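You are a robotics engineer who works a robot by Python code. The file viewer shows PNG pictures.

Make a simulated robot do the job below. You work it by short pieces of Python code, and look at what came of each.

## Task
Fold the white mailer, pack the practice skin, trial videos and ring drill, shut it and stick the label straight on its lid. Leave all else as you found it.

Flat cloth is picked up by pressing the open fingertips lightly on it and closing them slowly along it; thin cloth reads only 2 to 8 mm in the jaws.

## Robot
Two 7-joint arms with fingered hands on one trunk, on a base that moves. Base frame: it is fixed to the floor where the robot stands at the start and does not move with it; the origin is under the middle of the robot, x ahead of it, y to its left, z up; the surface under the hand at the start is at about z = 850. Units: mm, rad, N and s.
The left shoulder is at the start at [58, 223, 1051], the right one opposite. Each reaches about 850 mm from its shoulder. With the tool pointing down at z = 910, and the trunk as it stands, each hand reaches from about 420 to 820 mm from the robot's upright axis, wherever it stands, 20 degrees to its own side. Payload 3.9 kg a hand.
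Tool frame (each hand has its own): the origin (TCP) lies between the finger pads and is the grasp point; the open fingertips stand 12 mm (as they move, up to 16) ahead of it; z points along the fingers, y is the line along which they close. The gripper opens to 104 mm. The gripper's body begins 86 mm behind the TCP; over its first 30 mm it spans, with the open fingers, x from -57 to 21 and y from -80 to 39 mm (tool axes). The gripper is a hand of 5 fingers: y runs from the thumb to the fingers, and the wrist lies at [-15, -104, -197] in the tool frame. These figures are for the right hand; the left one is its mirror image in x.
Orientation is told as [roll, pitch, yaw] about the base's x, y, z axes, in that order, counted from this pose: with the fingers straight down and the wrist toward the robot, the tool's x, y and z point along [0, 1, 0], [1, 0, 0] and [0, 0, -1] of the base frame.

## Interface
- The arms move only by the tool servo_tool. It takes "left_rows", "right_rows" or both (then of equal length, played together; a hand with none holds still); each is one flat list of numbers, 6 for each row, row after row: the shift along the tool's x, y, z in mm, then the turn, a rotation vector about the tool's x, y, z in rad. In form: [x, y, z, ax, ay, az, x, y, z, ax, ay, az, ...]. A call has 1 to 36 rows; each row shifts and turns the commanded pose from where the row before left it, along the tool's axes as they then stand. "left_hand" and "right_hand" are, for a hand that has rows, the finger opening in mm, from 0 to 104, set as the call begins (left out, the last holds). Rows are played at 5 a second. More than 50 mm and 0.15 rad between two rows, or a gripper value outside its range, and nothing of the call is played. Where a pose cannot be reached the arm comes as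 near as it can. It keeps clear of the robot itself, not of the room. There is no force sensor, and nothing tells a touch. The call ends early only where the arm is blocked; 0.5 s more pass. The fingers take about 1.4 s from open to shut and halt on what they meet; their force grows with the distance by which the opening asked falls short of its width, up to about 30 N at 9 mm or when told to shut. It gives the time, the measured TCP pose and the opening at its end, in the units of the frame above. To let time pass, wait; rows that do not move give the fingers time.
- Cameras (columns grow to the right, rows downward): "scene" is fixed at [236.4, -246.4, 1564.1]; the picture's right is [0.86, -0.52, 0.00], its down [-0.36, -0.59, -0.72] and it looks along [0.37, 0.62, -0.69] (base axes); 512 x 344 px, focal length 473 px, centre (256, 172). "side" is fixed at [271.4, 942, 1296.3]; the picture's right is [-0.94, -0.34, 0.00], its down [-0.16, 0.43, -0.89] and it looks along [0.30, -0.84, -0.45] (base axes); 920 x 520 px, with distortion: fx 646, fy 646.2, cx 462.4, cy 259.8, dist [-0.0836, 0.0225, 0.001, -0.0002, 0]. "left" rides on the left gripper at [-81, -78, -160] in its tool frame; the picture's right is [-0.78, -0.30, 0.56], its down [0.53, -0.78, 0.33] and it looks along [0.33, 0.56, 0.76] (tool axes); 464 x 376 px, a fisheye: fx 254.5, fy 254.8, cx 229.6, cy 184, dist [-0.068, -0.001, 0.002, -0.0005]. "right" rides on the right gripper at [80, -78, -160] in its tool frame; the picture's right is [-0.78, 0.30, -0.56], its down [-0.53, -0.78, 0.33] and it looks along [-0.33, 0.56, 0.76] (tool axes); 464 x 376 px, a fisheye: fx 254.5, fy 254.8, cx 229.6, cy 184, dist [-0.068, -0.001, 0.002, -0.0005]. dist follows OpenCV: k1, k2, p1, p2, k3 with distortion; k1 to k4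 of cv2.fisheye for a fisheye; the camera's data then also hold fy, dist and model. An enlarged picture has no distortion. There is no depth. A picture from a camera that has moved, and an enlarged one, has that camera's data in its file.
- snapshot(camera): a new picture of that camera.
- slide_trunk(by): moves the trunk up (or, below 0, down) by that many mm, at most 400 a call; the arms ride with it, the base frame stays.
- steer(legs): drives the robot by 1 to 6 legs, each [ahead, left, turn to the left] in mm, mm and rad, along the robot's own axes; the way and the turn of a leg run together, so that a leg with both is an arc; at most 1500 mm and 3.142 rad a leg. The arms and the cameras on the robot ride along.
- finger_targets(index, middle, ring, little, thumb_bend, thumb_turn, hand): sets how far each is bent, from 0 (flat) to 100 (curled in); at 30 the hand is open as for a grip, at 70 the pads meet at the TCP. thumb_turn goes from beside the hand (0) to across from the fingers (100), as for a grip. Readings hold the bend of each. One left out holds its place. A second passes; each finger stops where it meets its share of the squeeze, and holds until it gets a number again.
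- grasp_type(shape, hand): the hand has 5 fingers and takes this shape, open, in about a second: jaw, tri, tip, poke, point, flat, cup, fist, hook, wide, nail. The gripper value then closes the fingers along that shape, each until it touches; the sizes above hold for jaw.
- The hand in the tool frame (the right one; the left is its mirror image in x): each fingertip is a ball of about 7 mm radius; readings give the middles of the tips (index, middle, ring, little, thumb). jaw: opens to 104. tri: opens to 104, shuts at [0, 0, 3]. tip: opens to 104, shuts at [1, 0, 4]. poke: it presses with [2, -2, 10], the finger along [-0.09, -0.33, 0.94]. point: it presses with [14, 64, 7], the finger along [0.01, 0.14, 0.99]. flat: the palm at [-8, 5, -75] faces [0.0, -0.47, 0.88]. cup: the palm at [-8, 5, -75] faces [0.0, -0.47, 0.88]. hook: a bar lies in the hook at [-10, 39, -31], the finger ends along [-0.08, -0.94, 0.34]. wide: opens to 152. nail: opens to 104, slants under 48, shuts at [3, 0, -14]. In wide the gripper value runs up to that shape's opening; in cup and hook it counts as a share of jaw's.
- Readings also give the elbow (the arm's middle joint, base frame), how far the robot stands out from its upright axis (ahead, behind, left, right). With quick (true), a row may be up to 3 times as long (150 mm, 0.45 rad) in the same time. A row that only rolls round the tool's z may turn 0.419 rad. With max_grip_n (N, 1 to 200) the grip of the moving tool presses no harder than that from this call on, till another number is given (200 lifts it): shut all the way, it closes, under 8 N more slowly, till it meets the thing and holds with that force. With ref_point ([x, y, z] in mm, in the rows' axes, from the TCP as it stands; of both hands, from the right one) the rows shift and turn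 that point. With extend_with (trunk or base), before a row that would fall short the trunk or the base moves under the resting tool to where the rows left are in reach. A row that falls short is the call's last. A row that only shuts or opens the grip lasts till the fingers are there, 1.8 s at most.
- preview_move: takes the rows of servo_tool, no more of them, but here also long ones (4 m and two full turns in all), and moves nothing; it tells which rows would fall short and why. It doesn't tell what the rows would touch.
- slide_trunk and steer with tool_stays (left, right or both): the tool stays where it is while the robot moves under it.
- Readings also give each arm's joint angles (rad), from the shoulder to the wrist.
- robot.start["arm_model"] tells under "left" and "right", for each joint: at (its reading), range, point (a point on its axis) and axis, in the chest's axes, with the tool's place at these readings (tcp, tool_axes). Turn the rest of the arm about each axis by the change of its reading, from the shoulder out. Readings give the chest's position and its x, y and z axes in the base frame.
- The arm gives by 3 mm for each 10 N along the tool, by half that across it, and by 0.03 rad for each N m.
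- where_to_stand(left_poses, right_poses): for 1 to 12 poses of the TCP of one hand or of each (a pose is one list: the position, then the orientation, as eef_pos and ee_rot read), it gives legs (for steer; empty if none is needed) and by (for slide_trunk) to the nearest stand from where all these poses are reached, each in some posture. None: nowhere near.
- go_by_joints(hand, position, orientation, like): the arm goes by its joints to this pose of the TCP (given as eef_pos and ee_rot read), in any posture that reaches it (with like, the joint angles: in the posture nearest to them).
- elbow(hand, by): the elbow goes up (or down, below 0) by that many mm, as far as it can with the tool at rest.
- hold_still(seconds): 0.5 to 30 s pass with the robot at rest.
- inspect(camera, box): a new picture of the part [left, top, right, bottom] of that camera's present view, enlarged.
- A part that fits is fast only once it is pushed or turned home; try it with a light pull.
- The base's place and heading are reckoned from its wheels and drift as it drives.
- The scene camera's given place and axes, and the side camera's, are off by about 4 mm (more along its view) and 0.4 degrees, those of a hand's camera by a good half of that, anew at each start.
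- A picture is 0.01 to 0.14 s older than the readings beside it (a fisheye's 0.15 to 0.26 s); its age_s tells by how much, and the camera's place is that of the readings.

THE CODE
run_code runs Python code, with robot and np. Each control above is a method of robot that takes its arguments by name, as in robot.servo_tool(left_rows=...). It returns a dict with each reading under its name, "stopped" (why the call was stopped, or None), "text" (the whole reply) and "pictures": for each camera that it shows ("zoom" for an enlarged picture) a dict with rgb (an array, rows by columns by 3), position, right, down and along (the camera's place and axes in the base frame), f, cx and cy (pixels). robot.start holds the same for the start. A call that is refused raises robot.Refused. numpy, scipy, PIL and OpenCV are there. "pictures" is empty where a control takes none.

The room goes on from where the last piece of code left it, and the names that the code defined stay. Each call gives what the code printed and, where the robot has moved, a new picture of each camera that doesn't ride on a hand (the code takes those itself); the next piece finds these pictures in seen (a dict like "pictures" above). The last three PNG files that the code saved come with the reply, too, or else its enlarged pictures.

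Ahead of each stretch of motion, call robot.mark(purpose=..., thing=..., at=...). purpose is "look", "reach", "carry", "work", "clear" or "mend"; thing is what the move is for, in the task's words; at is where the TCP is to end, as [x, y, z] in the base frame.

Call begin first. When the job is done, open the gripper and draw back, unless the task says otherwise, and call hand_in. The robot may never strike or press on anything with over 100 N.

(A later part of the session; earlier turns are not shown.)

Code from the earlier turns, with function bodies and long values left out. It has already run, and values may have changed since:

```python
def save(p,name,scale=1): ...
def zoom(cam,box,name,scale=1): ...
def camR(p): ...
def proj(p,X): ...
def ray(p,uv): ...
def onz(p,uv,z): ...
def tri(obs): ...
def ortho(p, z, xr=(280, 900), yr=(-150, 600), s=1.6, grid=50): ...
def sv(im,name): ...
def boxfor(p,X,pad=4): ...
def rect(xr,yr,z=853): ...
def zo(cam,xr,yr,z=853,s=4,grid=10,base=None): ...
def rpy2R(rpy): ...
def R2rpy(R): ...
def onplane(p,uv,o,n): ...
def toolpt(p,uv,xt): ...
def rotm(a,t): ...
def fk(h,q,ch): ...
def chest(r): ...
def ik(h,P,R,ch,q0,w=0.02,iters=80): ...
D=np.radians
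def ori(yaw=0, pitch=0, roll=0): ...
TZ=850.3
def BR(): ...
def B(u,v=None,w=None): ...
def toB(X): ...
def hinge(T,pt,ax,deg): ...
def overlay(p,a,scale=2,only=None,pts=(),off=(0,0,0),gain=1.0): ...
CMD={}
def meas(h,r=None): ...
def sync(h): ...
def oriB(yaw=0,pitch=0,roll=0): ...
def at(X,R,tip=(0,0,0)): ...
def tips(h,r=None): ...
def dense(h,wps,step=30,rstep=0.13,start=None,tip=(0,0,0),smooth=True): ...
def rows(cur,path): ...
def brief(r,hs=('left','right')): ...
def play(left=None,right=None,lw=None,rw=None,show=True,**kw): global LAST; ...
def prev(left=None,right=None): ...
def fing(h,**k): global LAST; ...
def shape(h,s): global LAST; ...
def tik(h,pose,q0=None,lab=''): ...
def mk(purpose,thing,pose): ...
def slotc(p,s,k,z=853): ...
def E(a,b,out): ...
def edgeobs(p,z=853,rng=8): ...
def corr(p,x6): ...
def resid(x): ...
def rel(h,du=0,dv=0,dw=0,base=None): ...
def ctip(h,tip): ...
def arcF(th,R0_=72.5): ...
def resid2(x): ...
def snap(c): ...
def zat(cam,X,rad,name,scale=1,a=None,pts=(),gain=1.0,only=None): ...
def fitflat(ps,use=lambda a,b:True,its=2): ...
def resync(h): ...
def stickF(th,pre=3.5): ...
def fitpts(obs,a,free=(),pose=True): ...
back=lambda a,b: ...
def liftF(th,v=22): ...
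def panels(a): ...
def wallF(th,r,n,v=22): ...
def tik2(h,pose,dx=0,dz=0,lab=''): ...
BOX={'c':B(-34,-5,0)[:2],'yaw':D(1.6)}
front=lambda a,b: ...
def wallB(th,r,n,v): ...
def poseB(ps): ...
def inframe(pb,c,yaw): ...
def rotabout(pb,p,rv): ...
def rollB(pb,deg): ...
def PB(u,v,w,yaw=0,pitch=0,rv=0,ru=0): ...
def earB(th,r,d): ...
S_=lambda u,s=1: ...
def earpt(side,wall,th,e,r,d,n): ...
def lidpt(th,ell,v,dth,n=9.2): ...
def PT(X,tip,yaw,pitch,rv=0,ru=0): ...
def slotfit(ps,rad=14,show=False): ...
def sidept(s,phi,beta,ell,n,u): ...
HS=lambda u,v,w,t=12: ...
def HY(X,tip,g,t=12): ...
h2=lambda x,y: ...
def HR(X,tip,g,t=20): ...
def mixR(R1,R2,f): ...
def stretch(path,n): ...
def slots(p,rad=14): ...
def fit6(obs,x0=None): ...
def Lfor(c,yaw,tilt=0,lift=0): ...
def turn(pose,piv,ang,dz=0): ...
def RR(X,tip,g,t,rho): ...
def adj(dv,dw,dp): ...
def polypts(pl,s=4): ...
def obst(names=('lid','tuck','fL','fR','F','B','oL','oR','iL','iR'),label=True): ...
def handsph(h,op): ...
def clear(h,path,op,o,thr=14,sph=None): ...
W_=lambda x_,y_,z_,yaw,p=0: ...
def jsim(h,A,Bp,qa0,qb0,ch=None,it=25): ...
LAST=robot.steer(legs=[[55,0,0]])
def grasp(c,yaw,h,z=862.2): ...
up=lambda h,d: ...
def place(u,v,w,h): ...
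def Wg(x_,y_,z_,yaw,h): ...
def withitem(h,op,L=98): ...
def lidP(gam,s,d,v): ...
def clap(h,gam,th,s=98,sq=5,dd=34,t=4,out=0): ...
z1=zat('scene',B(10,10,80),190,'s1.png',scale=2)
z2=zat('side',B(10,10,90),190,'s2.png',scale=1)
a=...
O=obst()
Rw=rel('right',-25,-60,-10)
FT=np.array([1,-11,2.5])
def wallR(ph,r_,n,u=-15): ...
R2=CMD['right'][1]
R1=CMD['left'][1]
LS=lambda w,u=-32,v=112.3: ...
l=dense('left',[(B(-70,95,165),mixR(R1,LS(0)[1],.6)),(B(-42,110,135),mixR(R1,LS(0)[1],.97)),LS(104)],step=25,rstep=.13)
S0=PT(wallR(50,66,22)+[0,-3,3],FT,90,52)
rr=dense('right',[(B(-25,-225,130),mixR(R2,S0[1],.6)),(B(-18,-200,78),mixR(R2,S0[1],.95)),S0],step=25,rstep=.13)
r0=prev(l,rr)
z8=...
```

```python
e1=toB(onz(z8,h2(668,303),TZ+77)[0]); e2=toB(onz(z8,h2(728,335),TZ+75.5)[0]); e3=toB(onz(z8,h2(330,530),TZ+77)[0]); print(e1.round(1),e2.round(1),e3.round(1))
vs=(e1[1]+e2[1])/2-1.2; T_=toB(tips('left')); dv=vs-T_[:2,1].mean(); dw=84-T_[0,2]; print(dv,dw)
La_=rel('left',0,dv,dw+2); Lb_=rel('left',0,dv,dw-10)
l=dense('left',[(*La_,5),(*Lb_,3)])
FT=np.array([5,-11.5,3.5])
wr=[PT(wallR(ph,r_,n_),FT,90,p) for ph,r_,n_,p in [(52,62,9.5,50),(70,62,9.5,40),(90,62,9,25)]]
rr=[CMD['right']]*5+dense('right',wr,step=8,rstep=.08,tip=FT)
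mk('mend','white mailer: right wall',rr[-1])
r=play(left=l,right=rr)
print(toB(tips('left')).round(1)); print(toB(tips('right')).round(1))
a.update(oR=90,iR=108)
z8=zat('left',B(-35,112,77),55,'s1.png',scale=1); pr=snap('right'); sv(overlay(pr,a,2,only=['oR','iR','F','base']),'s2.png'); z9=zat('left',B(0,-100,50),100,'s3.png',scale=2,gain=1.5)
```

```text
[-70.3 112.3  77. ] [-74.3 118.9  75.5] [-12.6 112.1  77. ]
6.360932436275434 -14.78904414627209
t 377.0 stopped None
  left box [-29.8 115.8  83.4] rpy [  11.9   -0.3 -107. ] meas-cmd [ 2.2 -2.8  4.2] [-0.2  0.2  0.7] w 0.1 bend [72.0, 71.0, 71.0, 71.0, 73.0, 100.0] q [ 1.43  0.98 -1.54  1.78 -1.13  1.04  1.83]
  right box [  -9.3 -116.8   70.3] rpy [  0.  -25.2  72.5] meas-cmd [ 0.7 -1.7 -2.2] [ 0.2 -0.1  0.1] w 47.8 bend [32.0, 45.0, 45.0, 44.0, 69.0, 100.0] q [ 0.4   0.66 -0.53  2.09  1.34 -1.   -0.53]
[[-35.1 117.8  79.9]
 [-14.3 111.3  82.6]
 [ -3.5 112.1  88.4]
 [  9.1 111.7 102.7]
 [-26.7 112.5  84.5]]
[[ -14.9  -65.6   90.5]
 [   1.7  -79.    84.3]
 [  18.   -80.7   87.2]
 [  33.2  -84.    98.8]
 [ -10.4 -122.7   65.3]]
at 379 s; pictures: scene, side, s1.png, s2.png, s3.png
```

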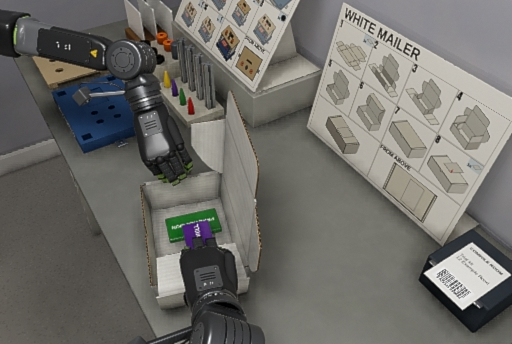

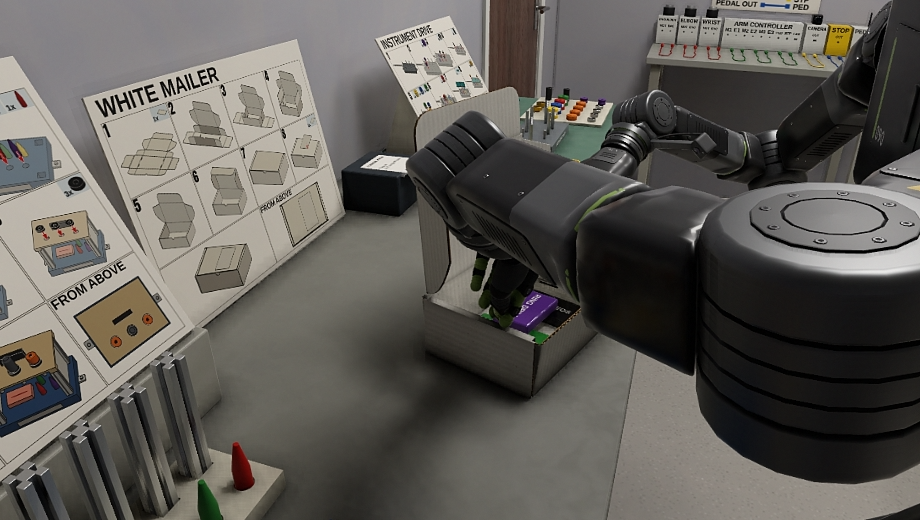

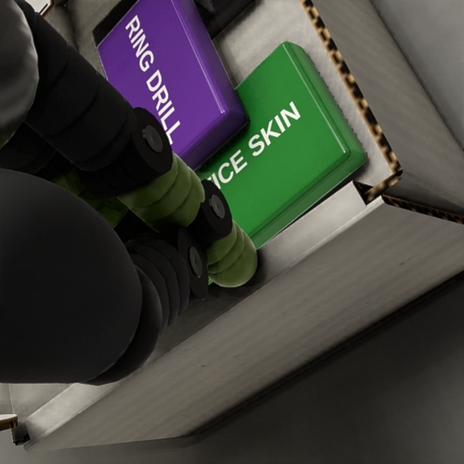

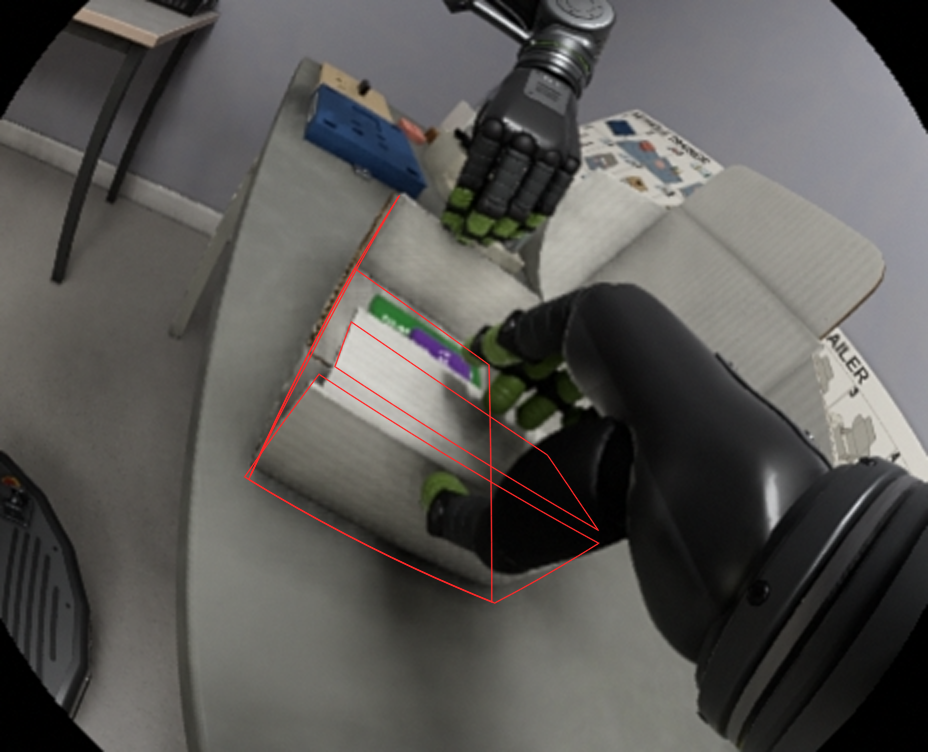

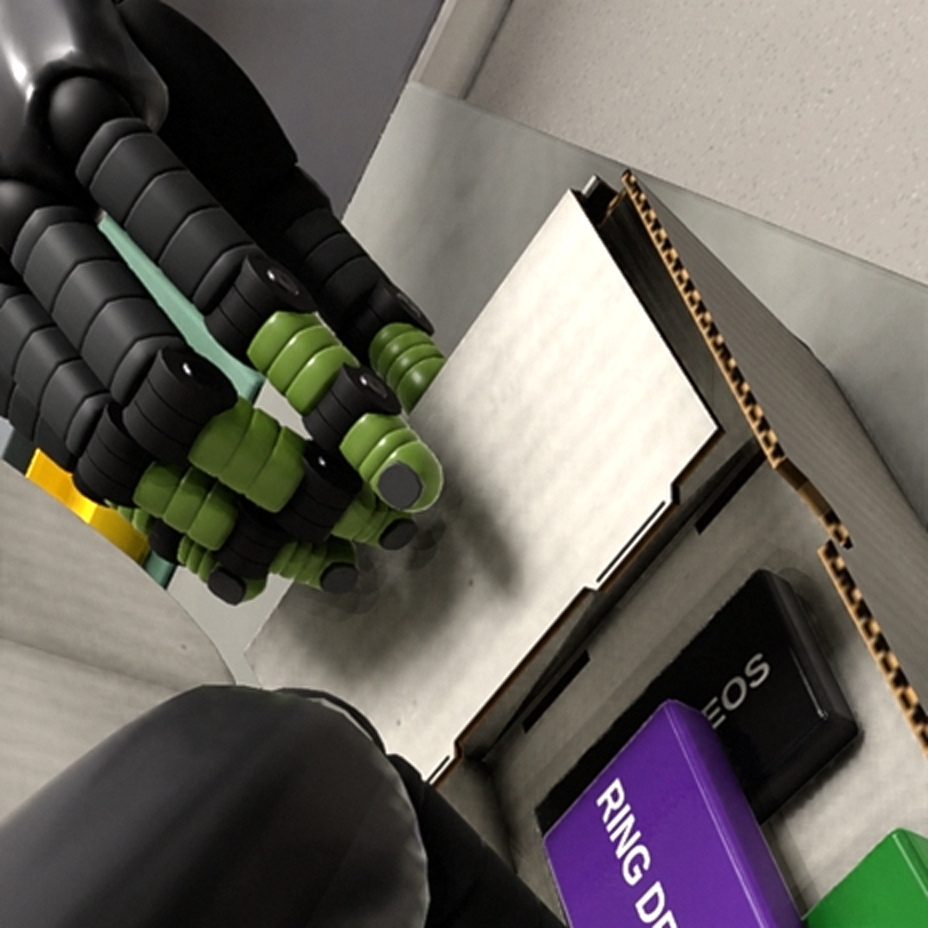

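```python
a=fitpts([(z9,h2(700,529),None,S_(-23,-1)),(z9,h2(586,656),None,S_(23,-1)),(z9,h2(527,724),None,S_(53,-1)),(z9,h2(594,178),None,(-73,-116,75.5)),(z8,(383,197),None,(-73,117.5,75.5)),(z8,(24,447),None,(73,117.5,75.5)),(z9,h2(718,432),'iR',1)],a,['iR'],True)
print('vid',[toB(onz(z9,h2(*uv),TZ+13.5)[0]).round(0) for uv in [(762,570),(538,808)]])
fing('right',index=56,middle=56,ring=56,little=54,thumb_bend=68)
print(toB(tips('right')).round(1))
```

```text
box [421.2 274.5] -16.74 {'iR': np.float64(102.7)} [0.8 1.2 1.3 1.3 0.3 1.7 0. ]
vid [array([-39., -65.,  14.]), array([ 47., -68.,  14.])]
right [56.0, 56.0, 55.0, 43.0, 68.0, 98.0] [[4.5, 25.0, 2.5], [-10.8, 25.4, 2.8], [-26.9, 26.5, 0.4], [-45.4, 44.6, -12.5], [7.3, -13.4, 4.2]] None
[[ -14.4 -104.    79.9]
 [   0.9 -103.7   79.8]
 [  17.  -103.9   82.5]
 [  35.6  -93.4  102. ]
 [ -17.6 -137.9   61.8]]
at 383 s; pictures: scene, side
```

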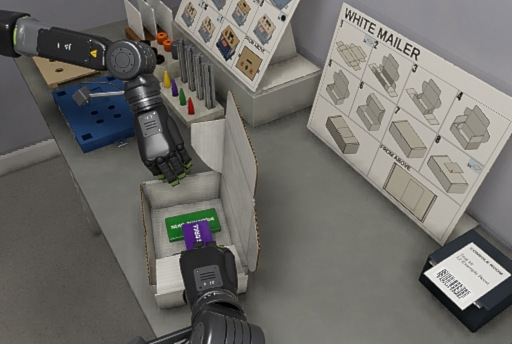

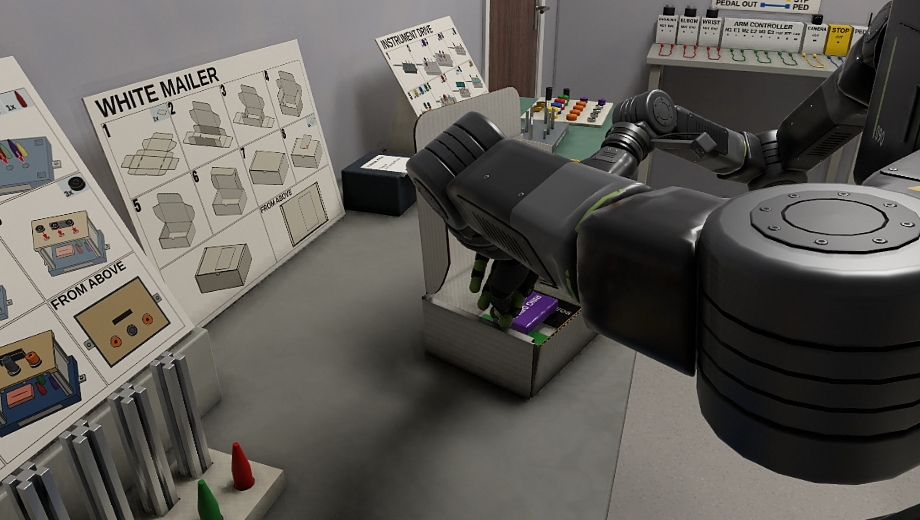

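```python
print(toB(tips('left')).round(1)); brief(LAST)
z1=zat('scene',B(0,0,60),170,'s1.png',scale=2,a=a,only=['oR','iR','F','base','oL']); pr=snap('right'); sv(overlay(pr,a,2,only=['oR','iR','F','base']),'s2.png'); z8=zat('left',B(-35,112,77),55,'s3.png',scale=2,a=a,only=['oL','iL','F'])
```

```text
[[-30.8 110.8  80.5]
 [-13.9  99.6  80. ]
 [ -0.9 105.   88.8]
 [ 12.7 104.1 103.3]
 [-23.2 103.1  83.8]]
t 382.4 stopped None
  left box [-26.8 105.1  82.6] rpy [  11.9   -0.3 -107. ] meas-cmd [ 2.7 -2.6  3.4] [-0.2  0.2  0.7] w 0.1 bend [73.0, 70.0, 72.0, 72.0, 74.0, 100.0] q [ 1.43  0.98 -1.54  1.78 -1.14  1.04  1.83]
  right box [ -10.2 -127.7   71.4] rpy [ -0.2 -25.4  72.5] meas-cmd [ 1.  -1.4 -1.1] [ 0.4 -0.3  0.1] w 23.2 bend [56.0, 56.0, 55.0, 43.0, 68.0, 98.0] q [ 0.4   0.66 -0.52  2.09  1.34 -1.   -0.54]
at 387 s; pictures: s1.png, s2.png, s3.png
```

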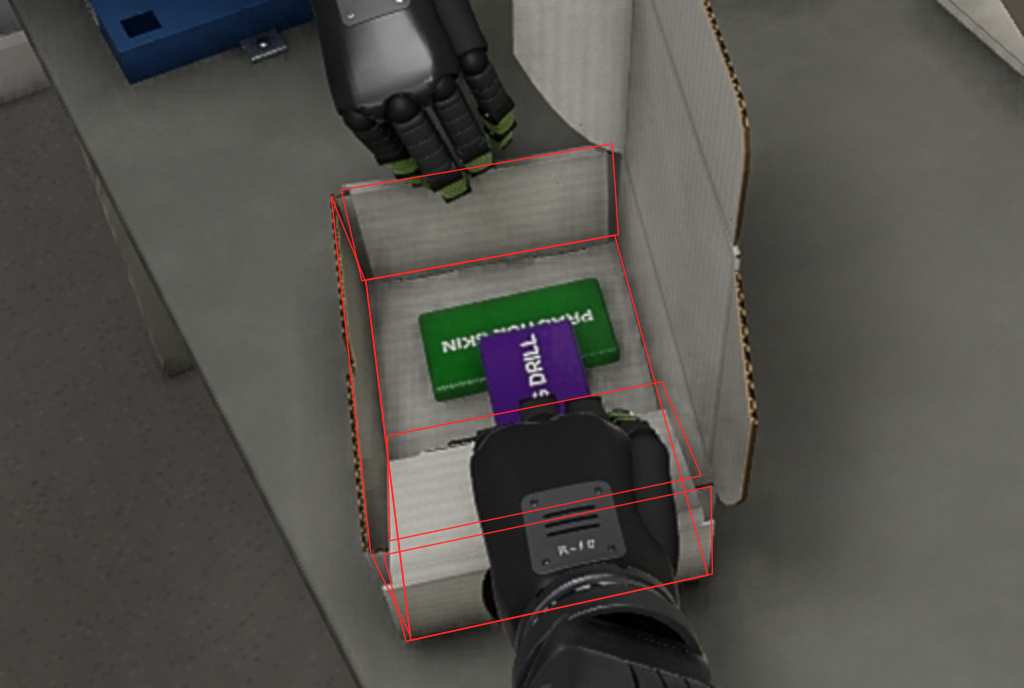

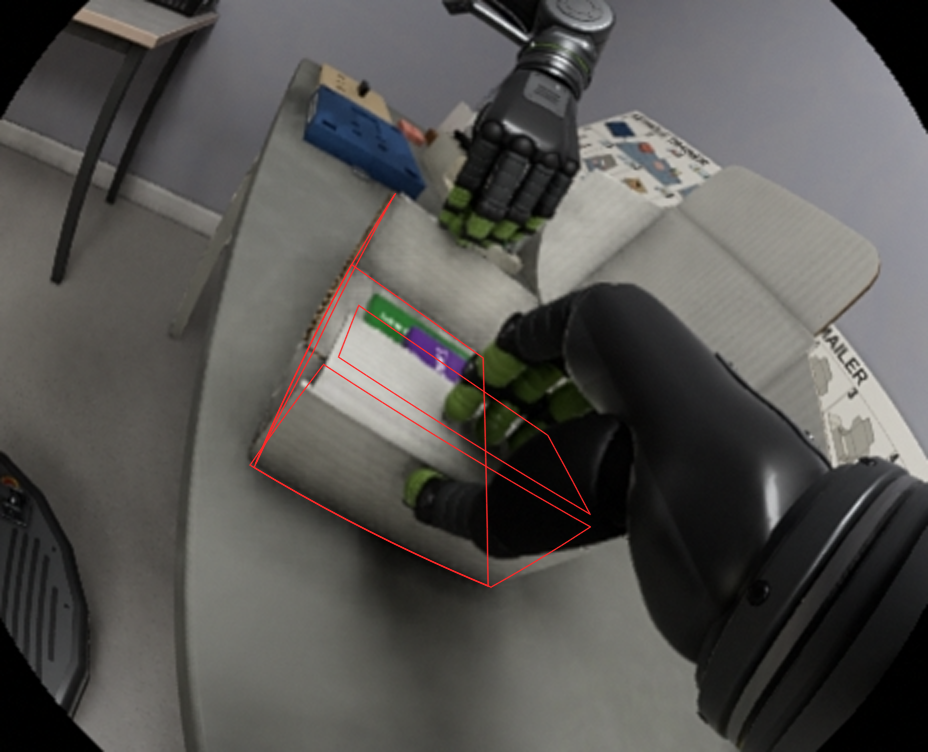

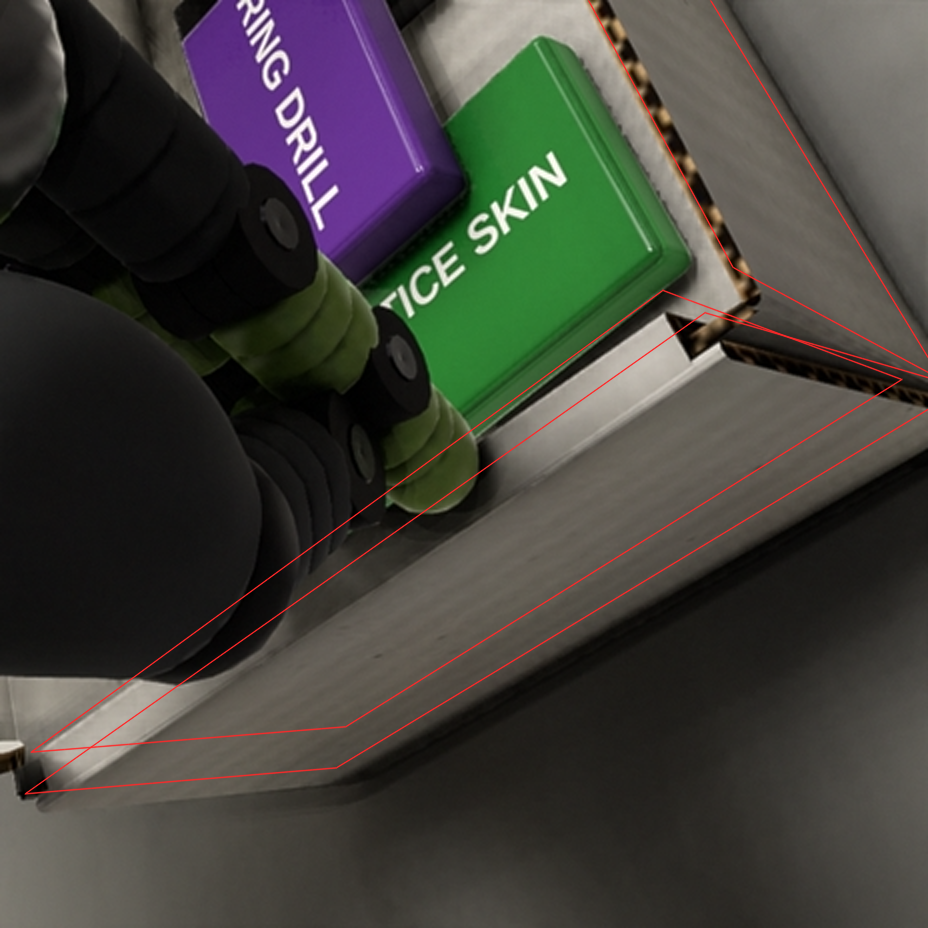

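```python
FT=np.array([7,-13.4,4.]); FM=np.array([-10.8,25.4,2.8])
wr=[PT((-17,-125,62),FT,90,24),PT((-17,-124.5,54),FT,90,13),PT((-17,-124.5,40),FT,90,3)]
for e in wr: print(toB(e[0]+e[1]@FM).round(0))
rr=dense('right',wr,step=6,rstep=.07,tip=FT)
mk('mend','white mailer: roll right inner wall',rr[-1])
r=play(right=rr)
print(toB(tips('left')).round(1)); print(toB(tips('right')).round(1))
a.update(iR=150)
z9=zat('left',B(0,-100,40),100,'s1.png',scale=2,gain=1.5); pr=snap('right'); sv(overlay(pr,a,2,only=['oR','iR','F','base']),'s2.png')
```

```text
[  1. -90.  79.]
[  1. -87.  64.]
[  1. -86.  43.]
t 389.2 stopped None
  right box [  -9.2 -111.5   43.7] rpy [-0.1 -3.  72.9] meas-cmd [ 0.8 -0.2 -1. ] [-0.  -0.  -0.4] w 23.5 bend [54.0, 55.0, 55.0, 43.0, 69.0, 97.0] q [ 0.67  0.53 -0.76  2.01  1.08 -1.34 -0.26]
[[-30.9 110.8  80.4]
 [-14.   99.5  79.9]
 [ -1.  104.9  88.7]
 [ 12.6 104.  103.2]
 [-23.3 103.1  83.7]]
[[ -15.   -83.3   41.6]
 [   2.   -84.    41.7]
 [  17.8  -85.2   44.7]
 [  36.5  -67.9   58.5]
 [ -17.1 -122.1   39.6]]
at 391 s; pictures: scene, side, s1.png, s2.png
```

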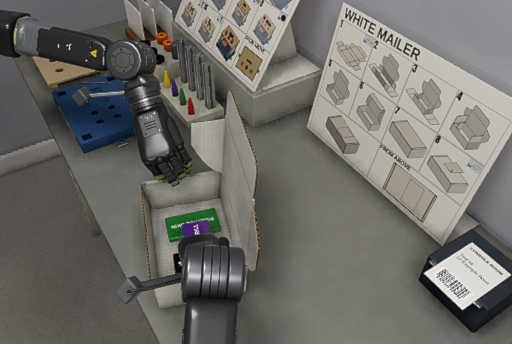

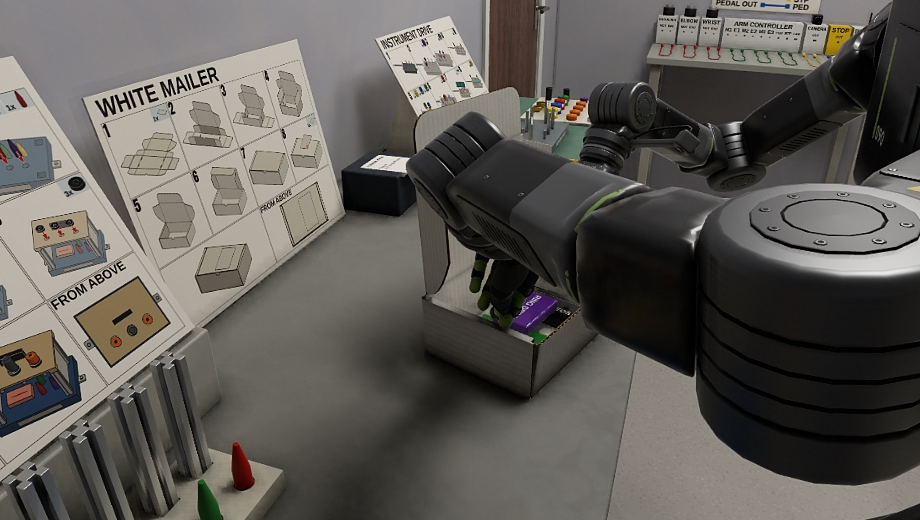

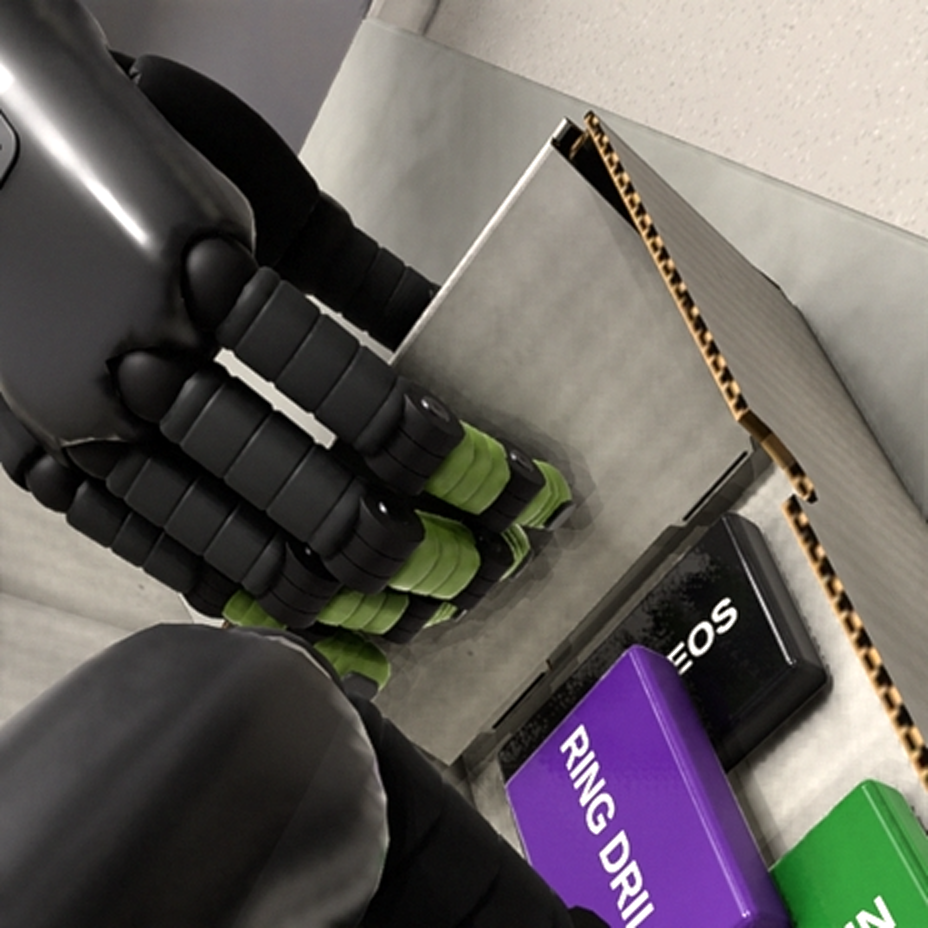

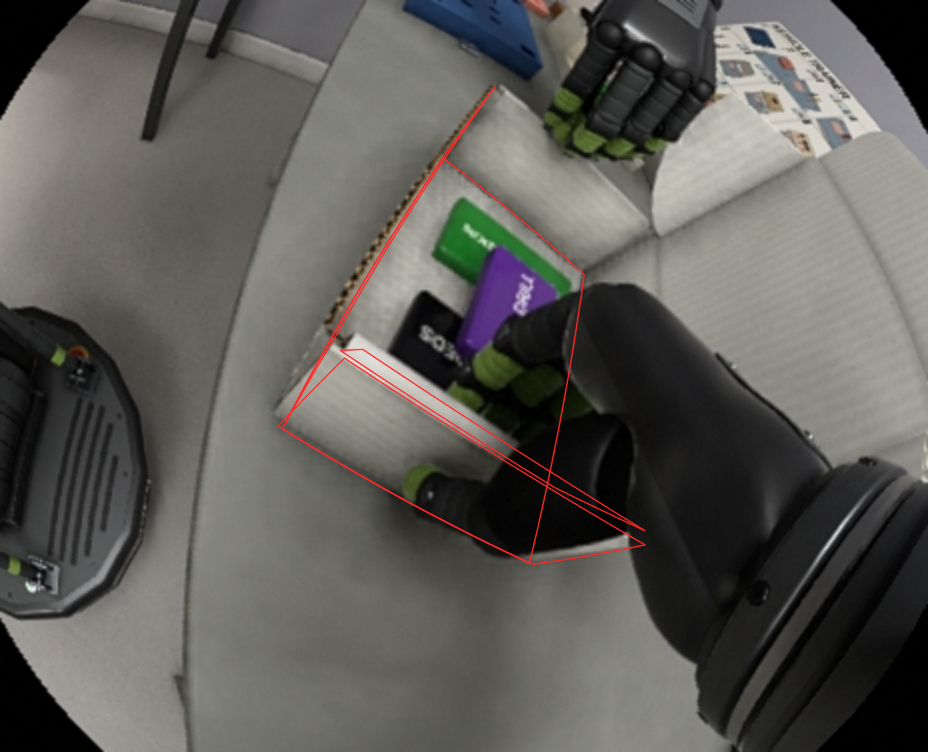

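```python
P3=rel('right',0,0,-25)
mk('mend','white mailer: lock right inner wall',P3)
r=play(right=dense('right',[P3],step=6)); print(toB(tips('right')).round(1))
fing('right',index=74,middle=74,ring=72,little=66)
brief(LAST,['right']); print(toB(tips('right')).round(1))
z9=zat('left',B(-10,-105,25),75,'s1.png',scale=2,gain=1.6)
```

```text
t 392.3 stopped None
  right box [ -10.7 -111.8   17.8] rpy [-0.1 -3.  72.9] meas-cmd [-0.7 -0.5 -1.9] [-0.  -0.  -0.4] w 21.3 bend [56.0, 58.0, 55.0, 43.0, 69.0, 97.0] q [ 0.62  0.53 -0.78  1.98  1.05 -1.29 -0.3 ]
[[ -16.7  -87.3   14.7]
 [   1.8  -88.7   15.7]
 [  16.4  -85.5   18.8]
 [  35.   -68.2   32.6]
 [ -18.6 -122.5   13.7]]
right [72.0, 64.0, 71.0, 60.0, 67.0, 97.0] [[3.9, 4.7, 1.2], [-12.3, 13.5, 5.3], [-26.9, 4.2, -2.4], [-44.5, 20.4, -9.6], [7.8, -15.2, 4.1]] None
t 393.7 stopped None
  right box [ -11.4 -109.3   18.8] rpy [ 0.2 -3.  73.5] meas-cmd [-1.4  2.  -0.9] [0.1 0.2 0.2] w 5.5 bend [72.0, 64.0, 71.0, 60.0, 67.0, 97.0] q [ 0.62  0.53 -0.79  1.98  1.06 -1.29 -0.3 ]
[[ -15.4 -104.6   17.9]
 [   0.8  -95.5   14.2]
 [  15.5 -105.2   21.3]
 [  33.   -89.3   29.3]
 [ -19.2 -124.3   13.9]]
at 394 s; pictures: scene, side, s1.png
```

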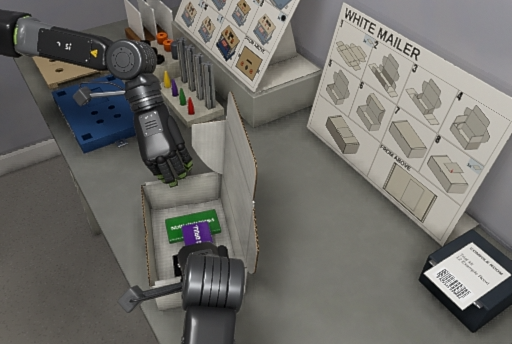

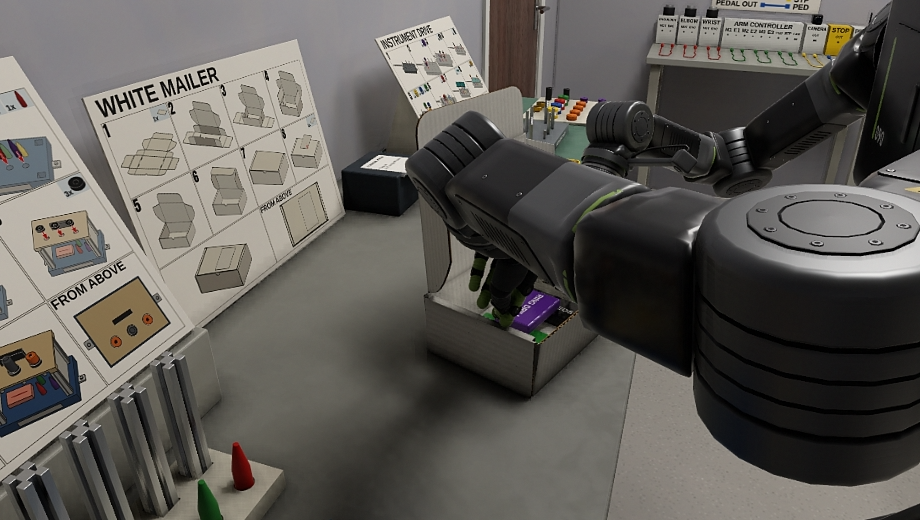

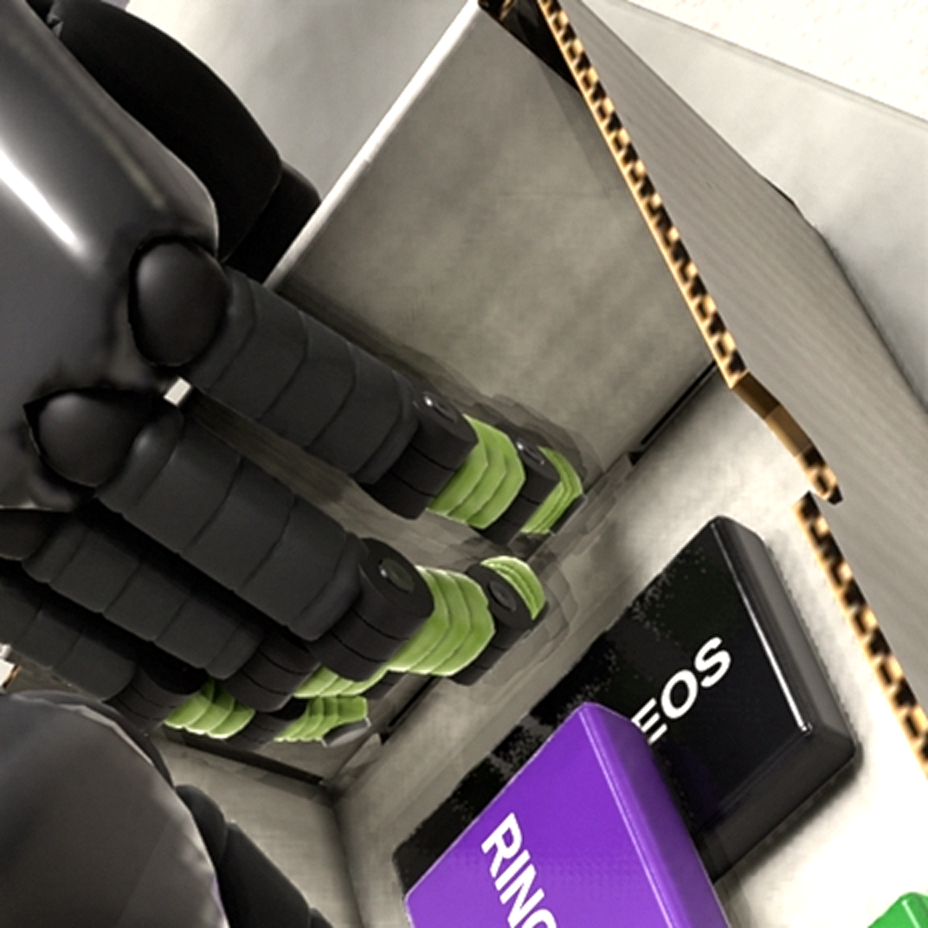

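```python
vw=(-104.9-124.3)/2+2.2   # spine centre from the pinch
mk('mend','white mailer: press right wall top down',PB(-8,vw-39,88,90,0))
up1=rel('right',0,0,78)
r=play(right=[CMD['right']]+dense('right',[(*rel('right',0,0,12),6),up1],step=25),rw=44,show=False)
J66=np.array([-2.5,40,4.]); Pa=PT((-4,vw+2,92),J66,90,0)
r=play(right=dense('right',[(*rel('right',0,-18,6),12),Pa],step=12),rw=66)
print(toB(tips('right')).round(1))
z10=zat('right',B(-25,-112,77),55,'s1.png',scale=2); z9=zat('left',B(-10,-105,40),85,'s2.png',scale=2,gain=1.5)
```

```text
t 399.0 stopped None
  right box [  -6.1 -149.    95.7] rpy [-0.1  0.  73.2] meas-cmd [ 0.4  1.4 -0.3] [-0.  -0.1 -0. ] w 65.3 bend [45.0, 45.0, 45.0, 45.0, 45.0, 99.0] q [ 0.76  0.61 -0.69  2.09  1.22 -1.48 -0.2 ]
[[ -12.9 -108.2   91.6]
 [   4.7 -108.1   92. ]
 [  21.9 -107.5   96. ]
 [  37.3 -107.7  108.2]
 [  -5.5 -189.8   92.7]]
at 400 s; pictures: scene, side, s1.png, s2.png
```

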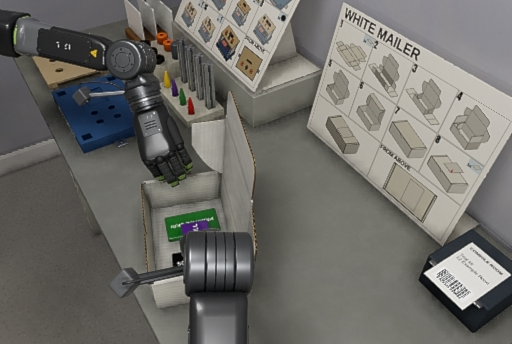

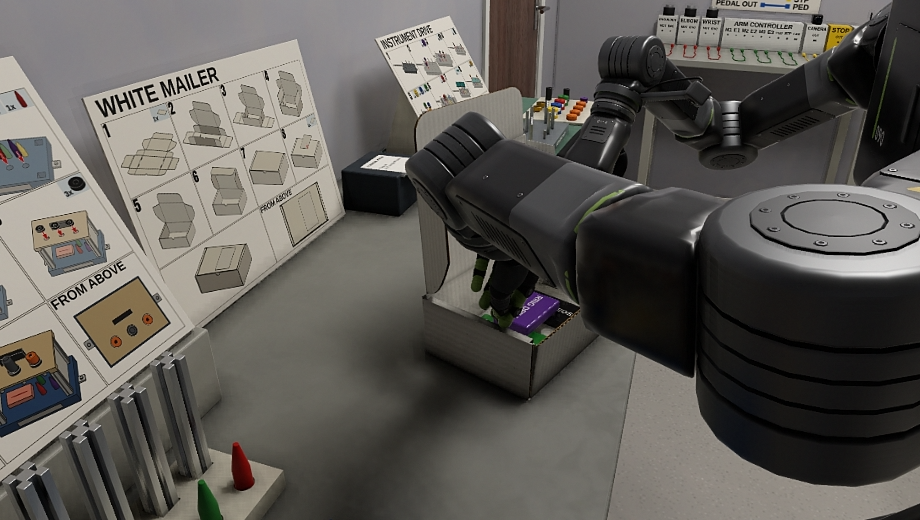

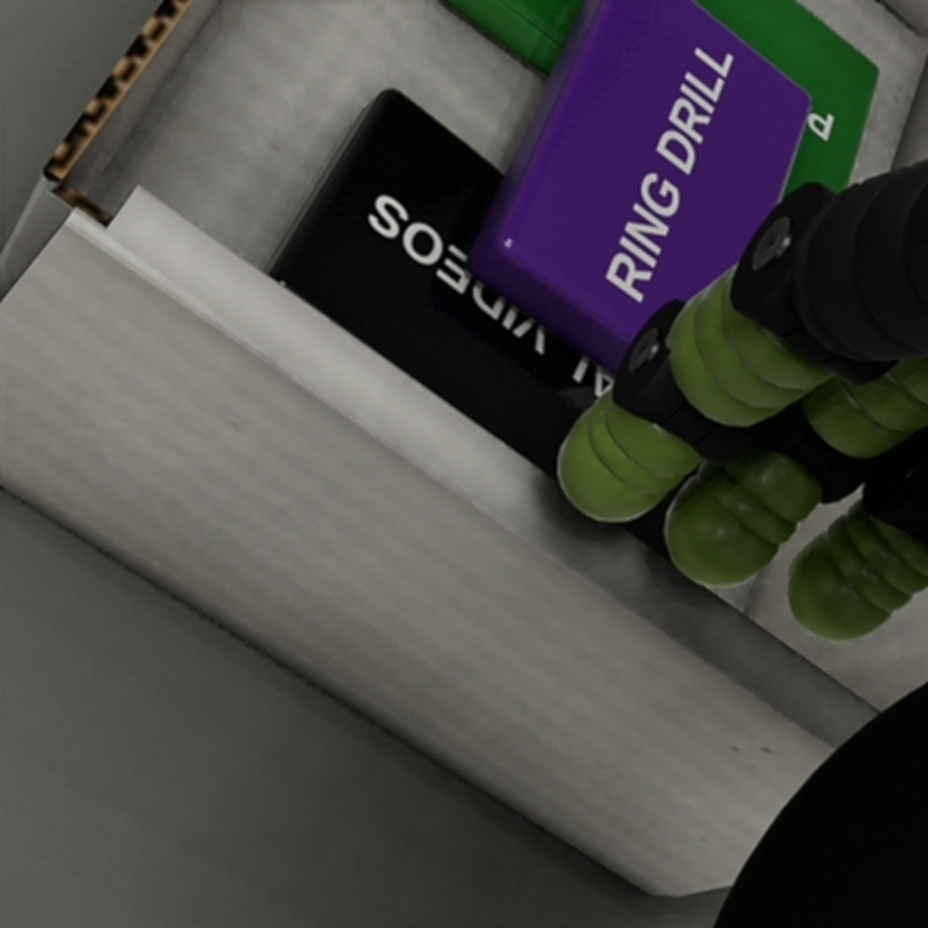

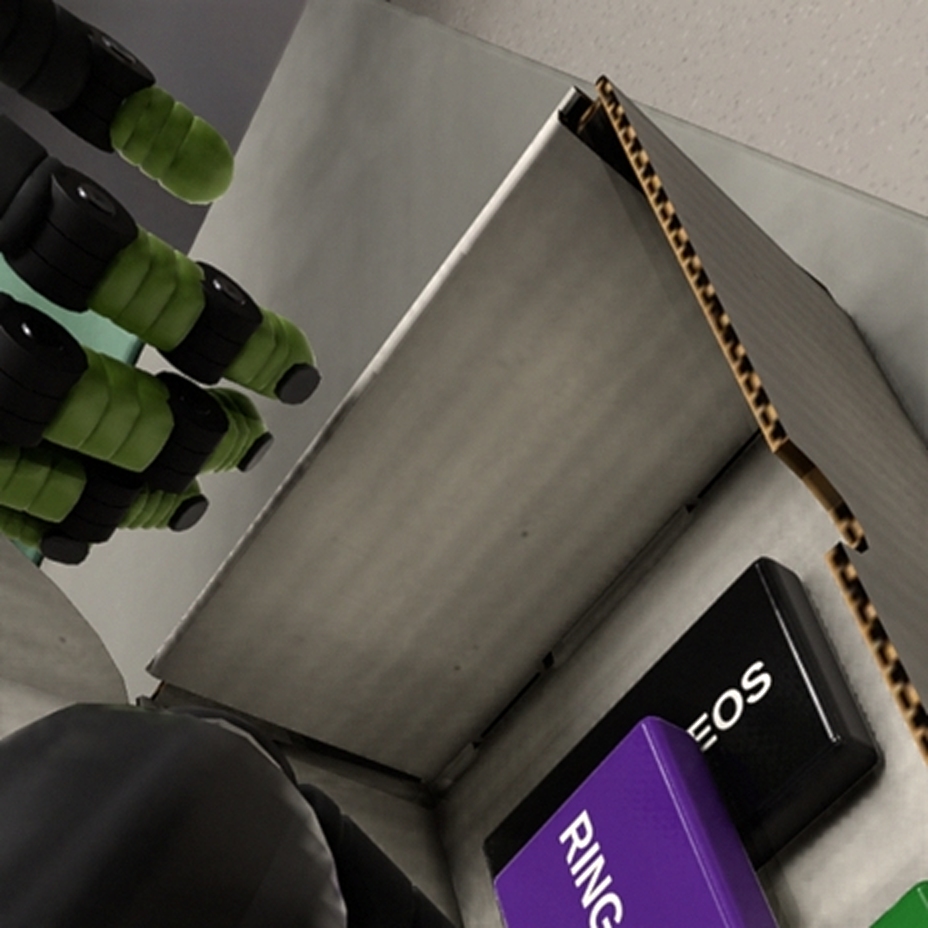

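```python
E=[toB(onz(z10,h2(*uv),TZ+w)[0]) for uv,w in [((137,186),78.5),((880,712),78.5),((108,228),76.5),((835,748),76.5)]]; print(np.round(E,1))
T_=toB(tips('right')); vin=np.interp(-4,[E[0][0],E[1][0]],[E[0][1],E[1][1]]); dv=vin-3-T_[:2,1].mean(); print(vin,dv)
Pb=rel('right',0,dv,-5); Pc=rel('right',0,dv,-20)
mk('work','white mailer: press right wall top down',Pc)
r=play(right=dense('right',[(*Pb,3),(*Pc,3)])+[Pc])
print(toB(tips('right')).round(1))
z9b=zat('left',B(-10,-105,40),85,'s2.png',scale=2,gain=1.5); z10=zat('right',B(-25,-112,77),55,'s1.png',scale=2)
```

```text
[[ -76.4 -106.1   78.5]
 [  43.5 -109.1   78.5]
 [ -76.5 -111.8   76.5]
 [  39.2 -116.6   76.5]]
-107.91221893200941 -2.7779425903019757
t 401.7 stopped None
  right box [  -5.8 -151.6   84.2] rpy [-0.1 -1.8 73.1] meas-cmd [0.7 1.6 8.2] [ 1.7 -0.6 -0.2] w 64.9 bend [45.0, 45.0, 45.0, 45.0, 45.0, 99.0] q [ 0.71  0.63 -0.68  2.09  1.21 -1.42 -0.24]
[[ -11.1 -112.3   81.8]
 [   5.1 -110.7   81.8]
 [  22.3 -110.2   85.8]
 [  37.7 -110.9   98.1]
 [  -5.4 -192.3   79.9]]
at 402 s; pictures: scene, side, s2.png, s1.png
```

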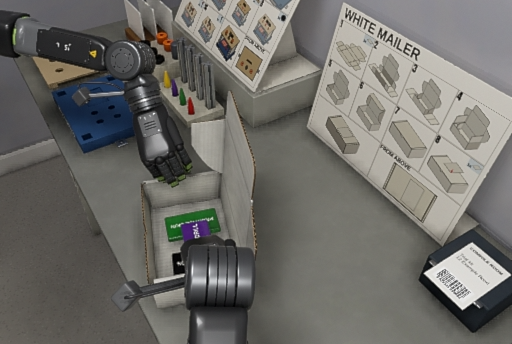

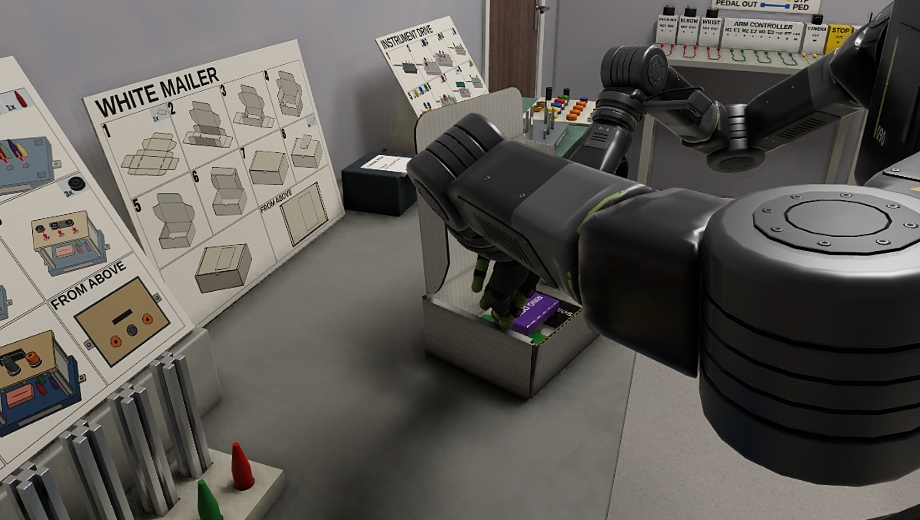

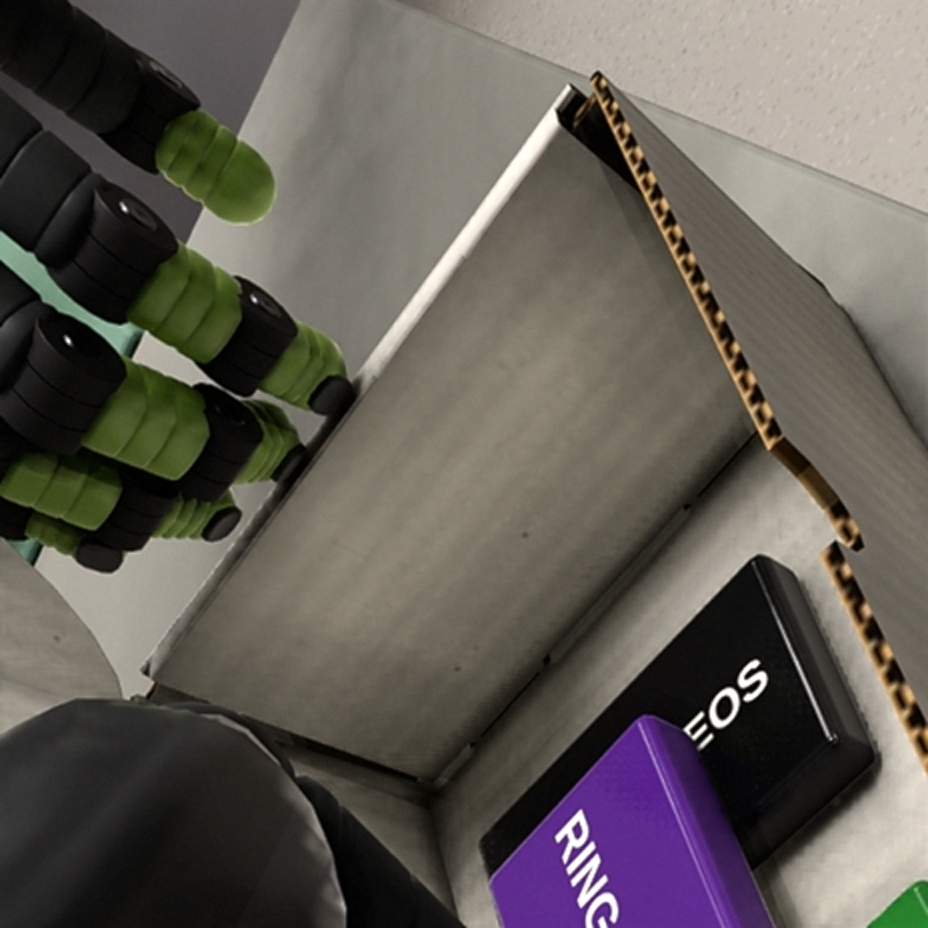

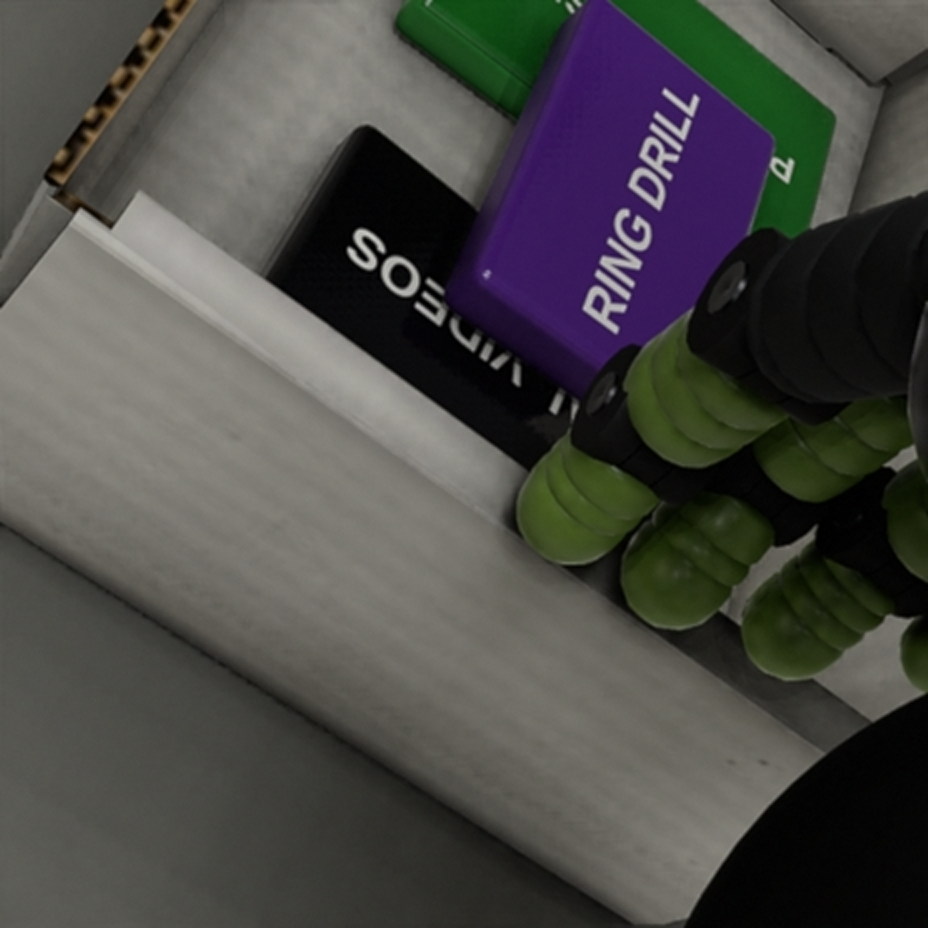

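```python
a['iR']=180
sc=snap('scene'); sd=snap('side')
sv(overlay(sc,a,scale=2),'sc.png'); 
z=zat('side',B(0,0,90),230,'sd.png',scale=1,a=None)
print(LAST.keys() if hasattr(LAST,'keys') else LAST)
print(CMD)
```

```text
dict_keys(['stopped', 'text', 't', 'left_eef_pos', 'left_ee_rot', 'left_width', 'left_shape', 'left_bend', 'left_fingertips', 'left_joint angles', 'left_elbow', 'right_eef_pos', 'right_ee_rot', 'right_width', 'right_shape', 'right_bend', 'right_fingertips', 'right_joint angles', 'right_elbow', "right joints allow a turn about the tool's z of", 'trunk travel left (down, up)', 'robot x, y, heading', 'stands out', 'chest position', 'chest axes', 'pictures'])
{'left': (array([423.92, 386.17, 929.51]), array([[ 0.93, -0.3 ,  0.2 ],
       [-0.3 , -0.95, -0.06],
       [ 0.21,  0.  , -0.98]])), 'right': (array([370.8, 129.7, 926.3]), array([[-0.96,  0.29, -0.  ],
       [ 0.29,  0.96, -0.  ],
       [-0.  , -0.  , -1.  ]]))}
at 402 s; pictures: sc.png, sd.png
```

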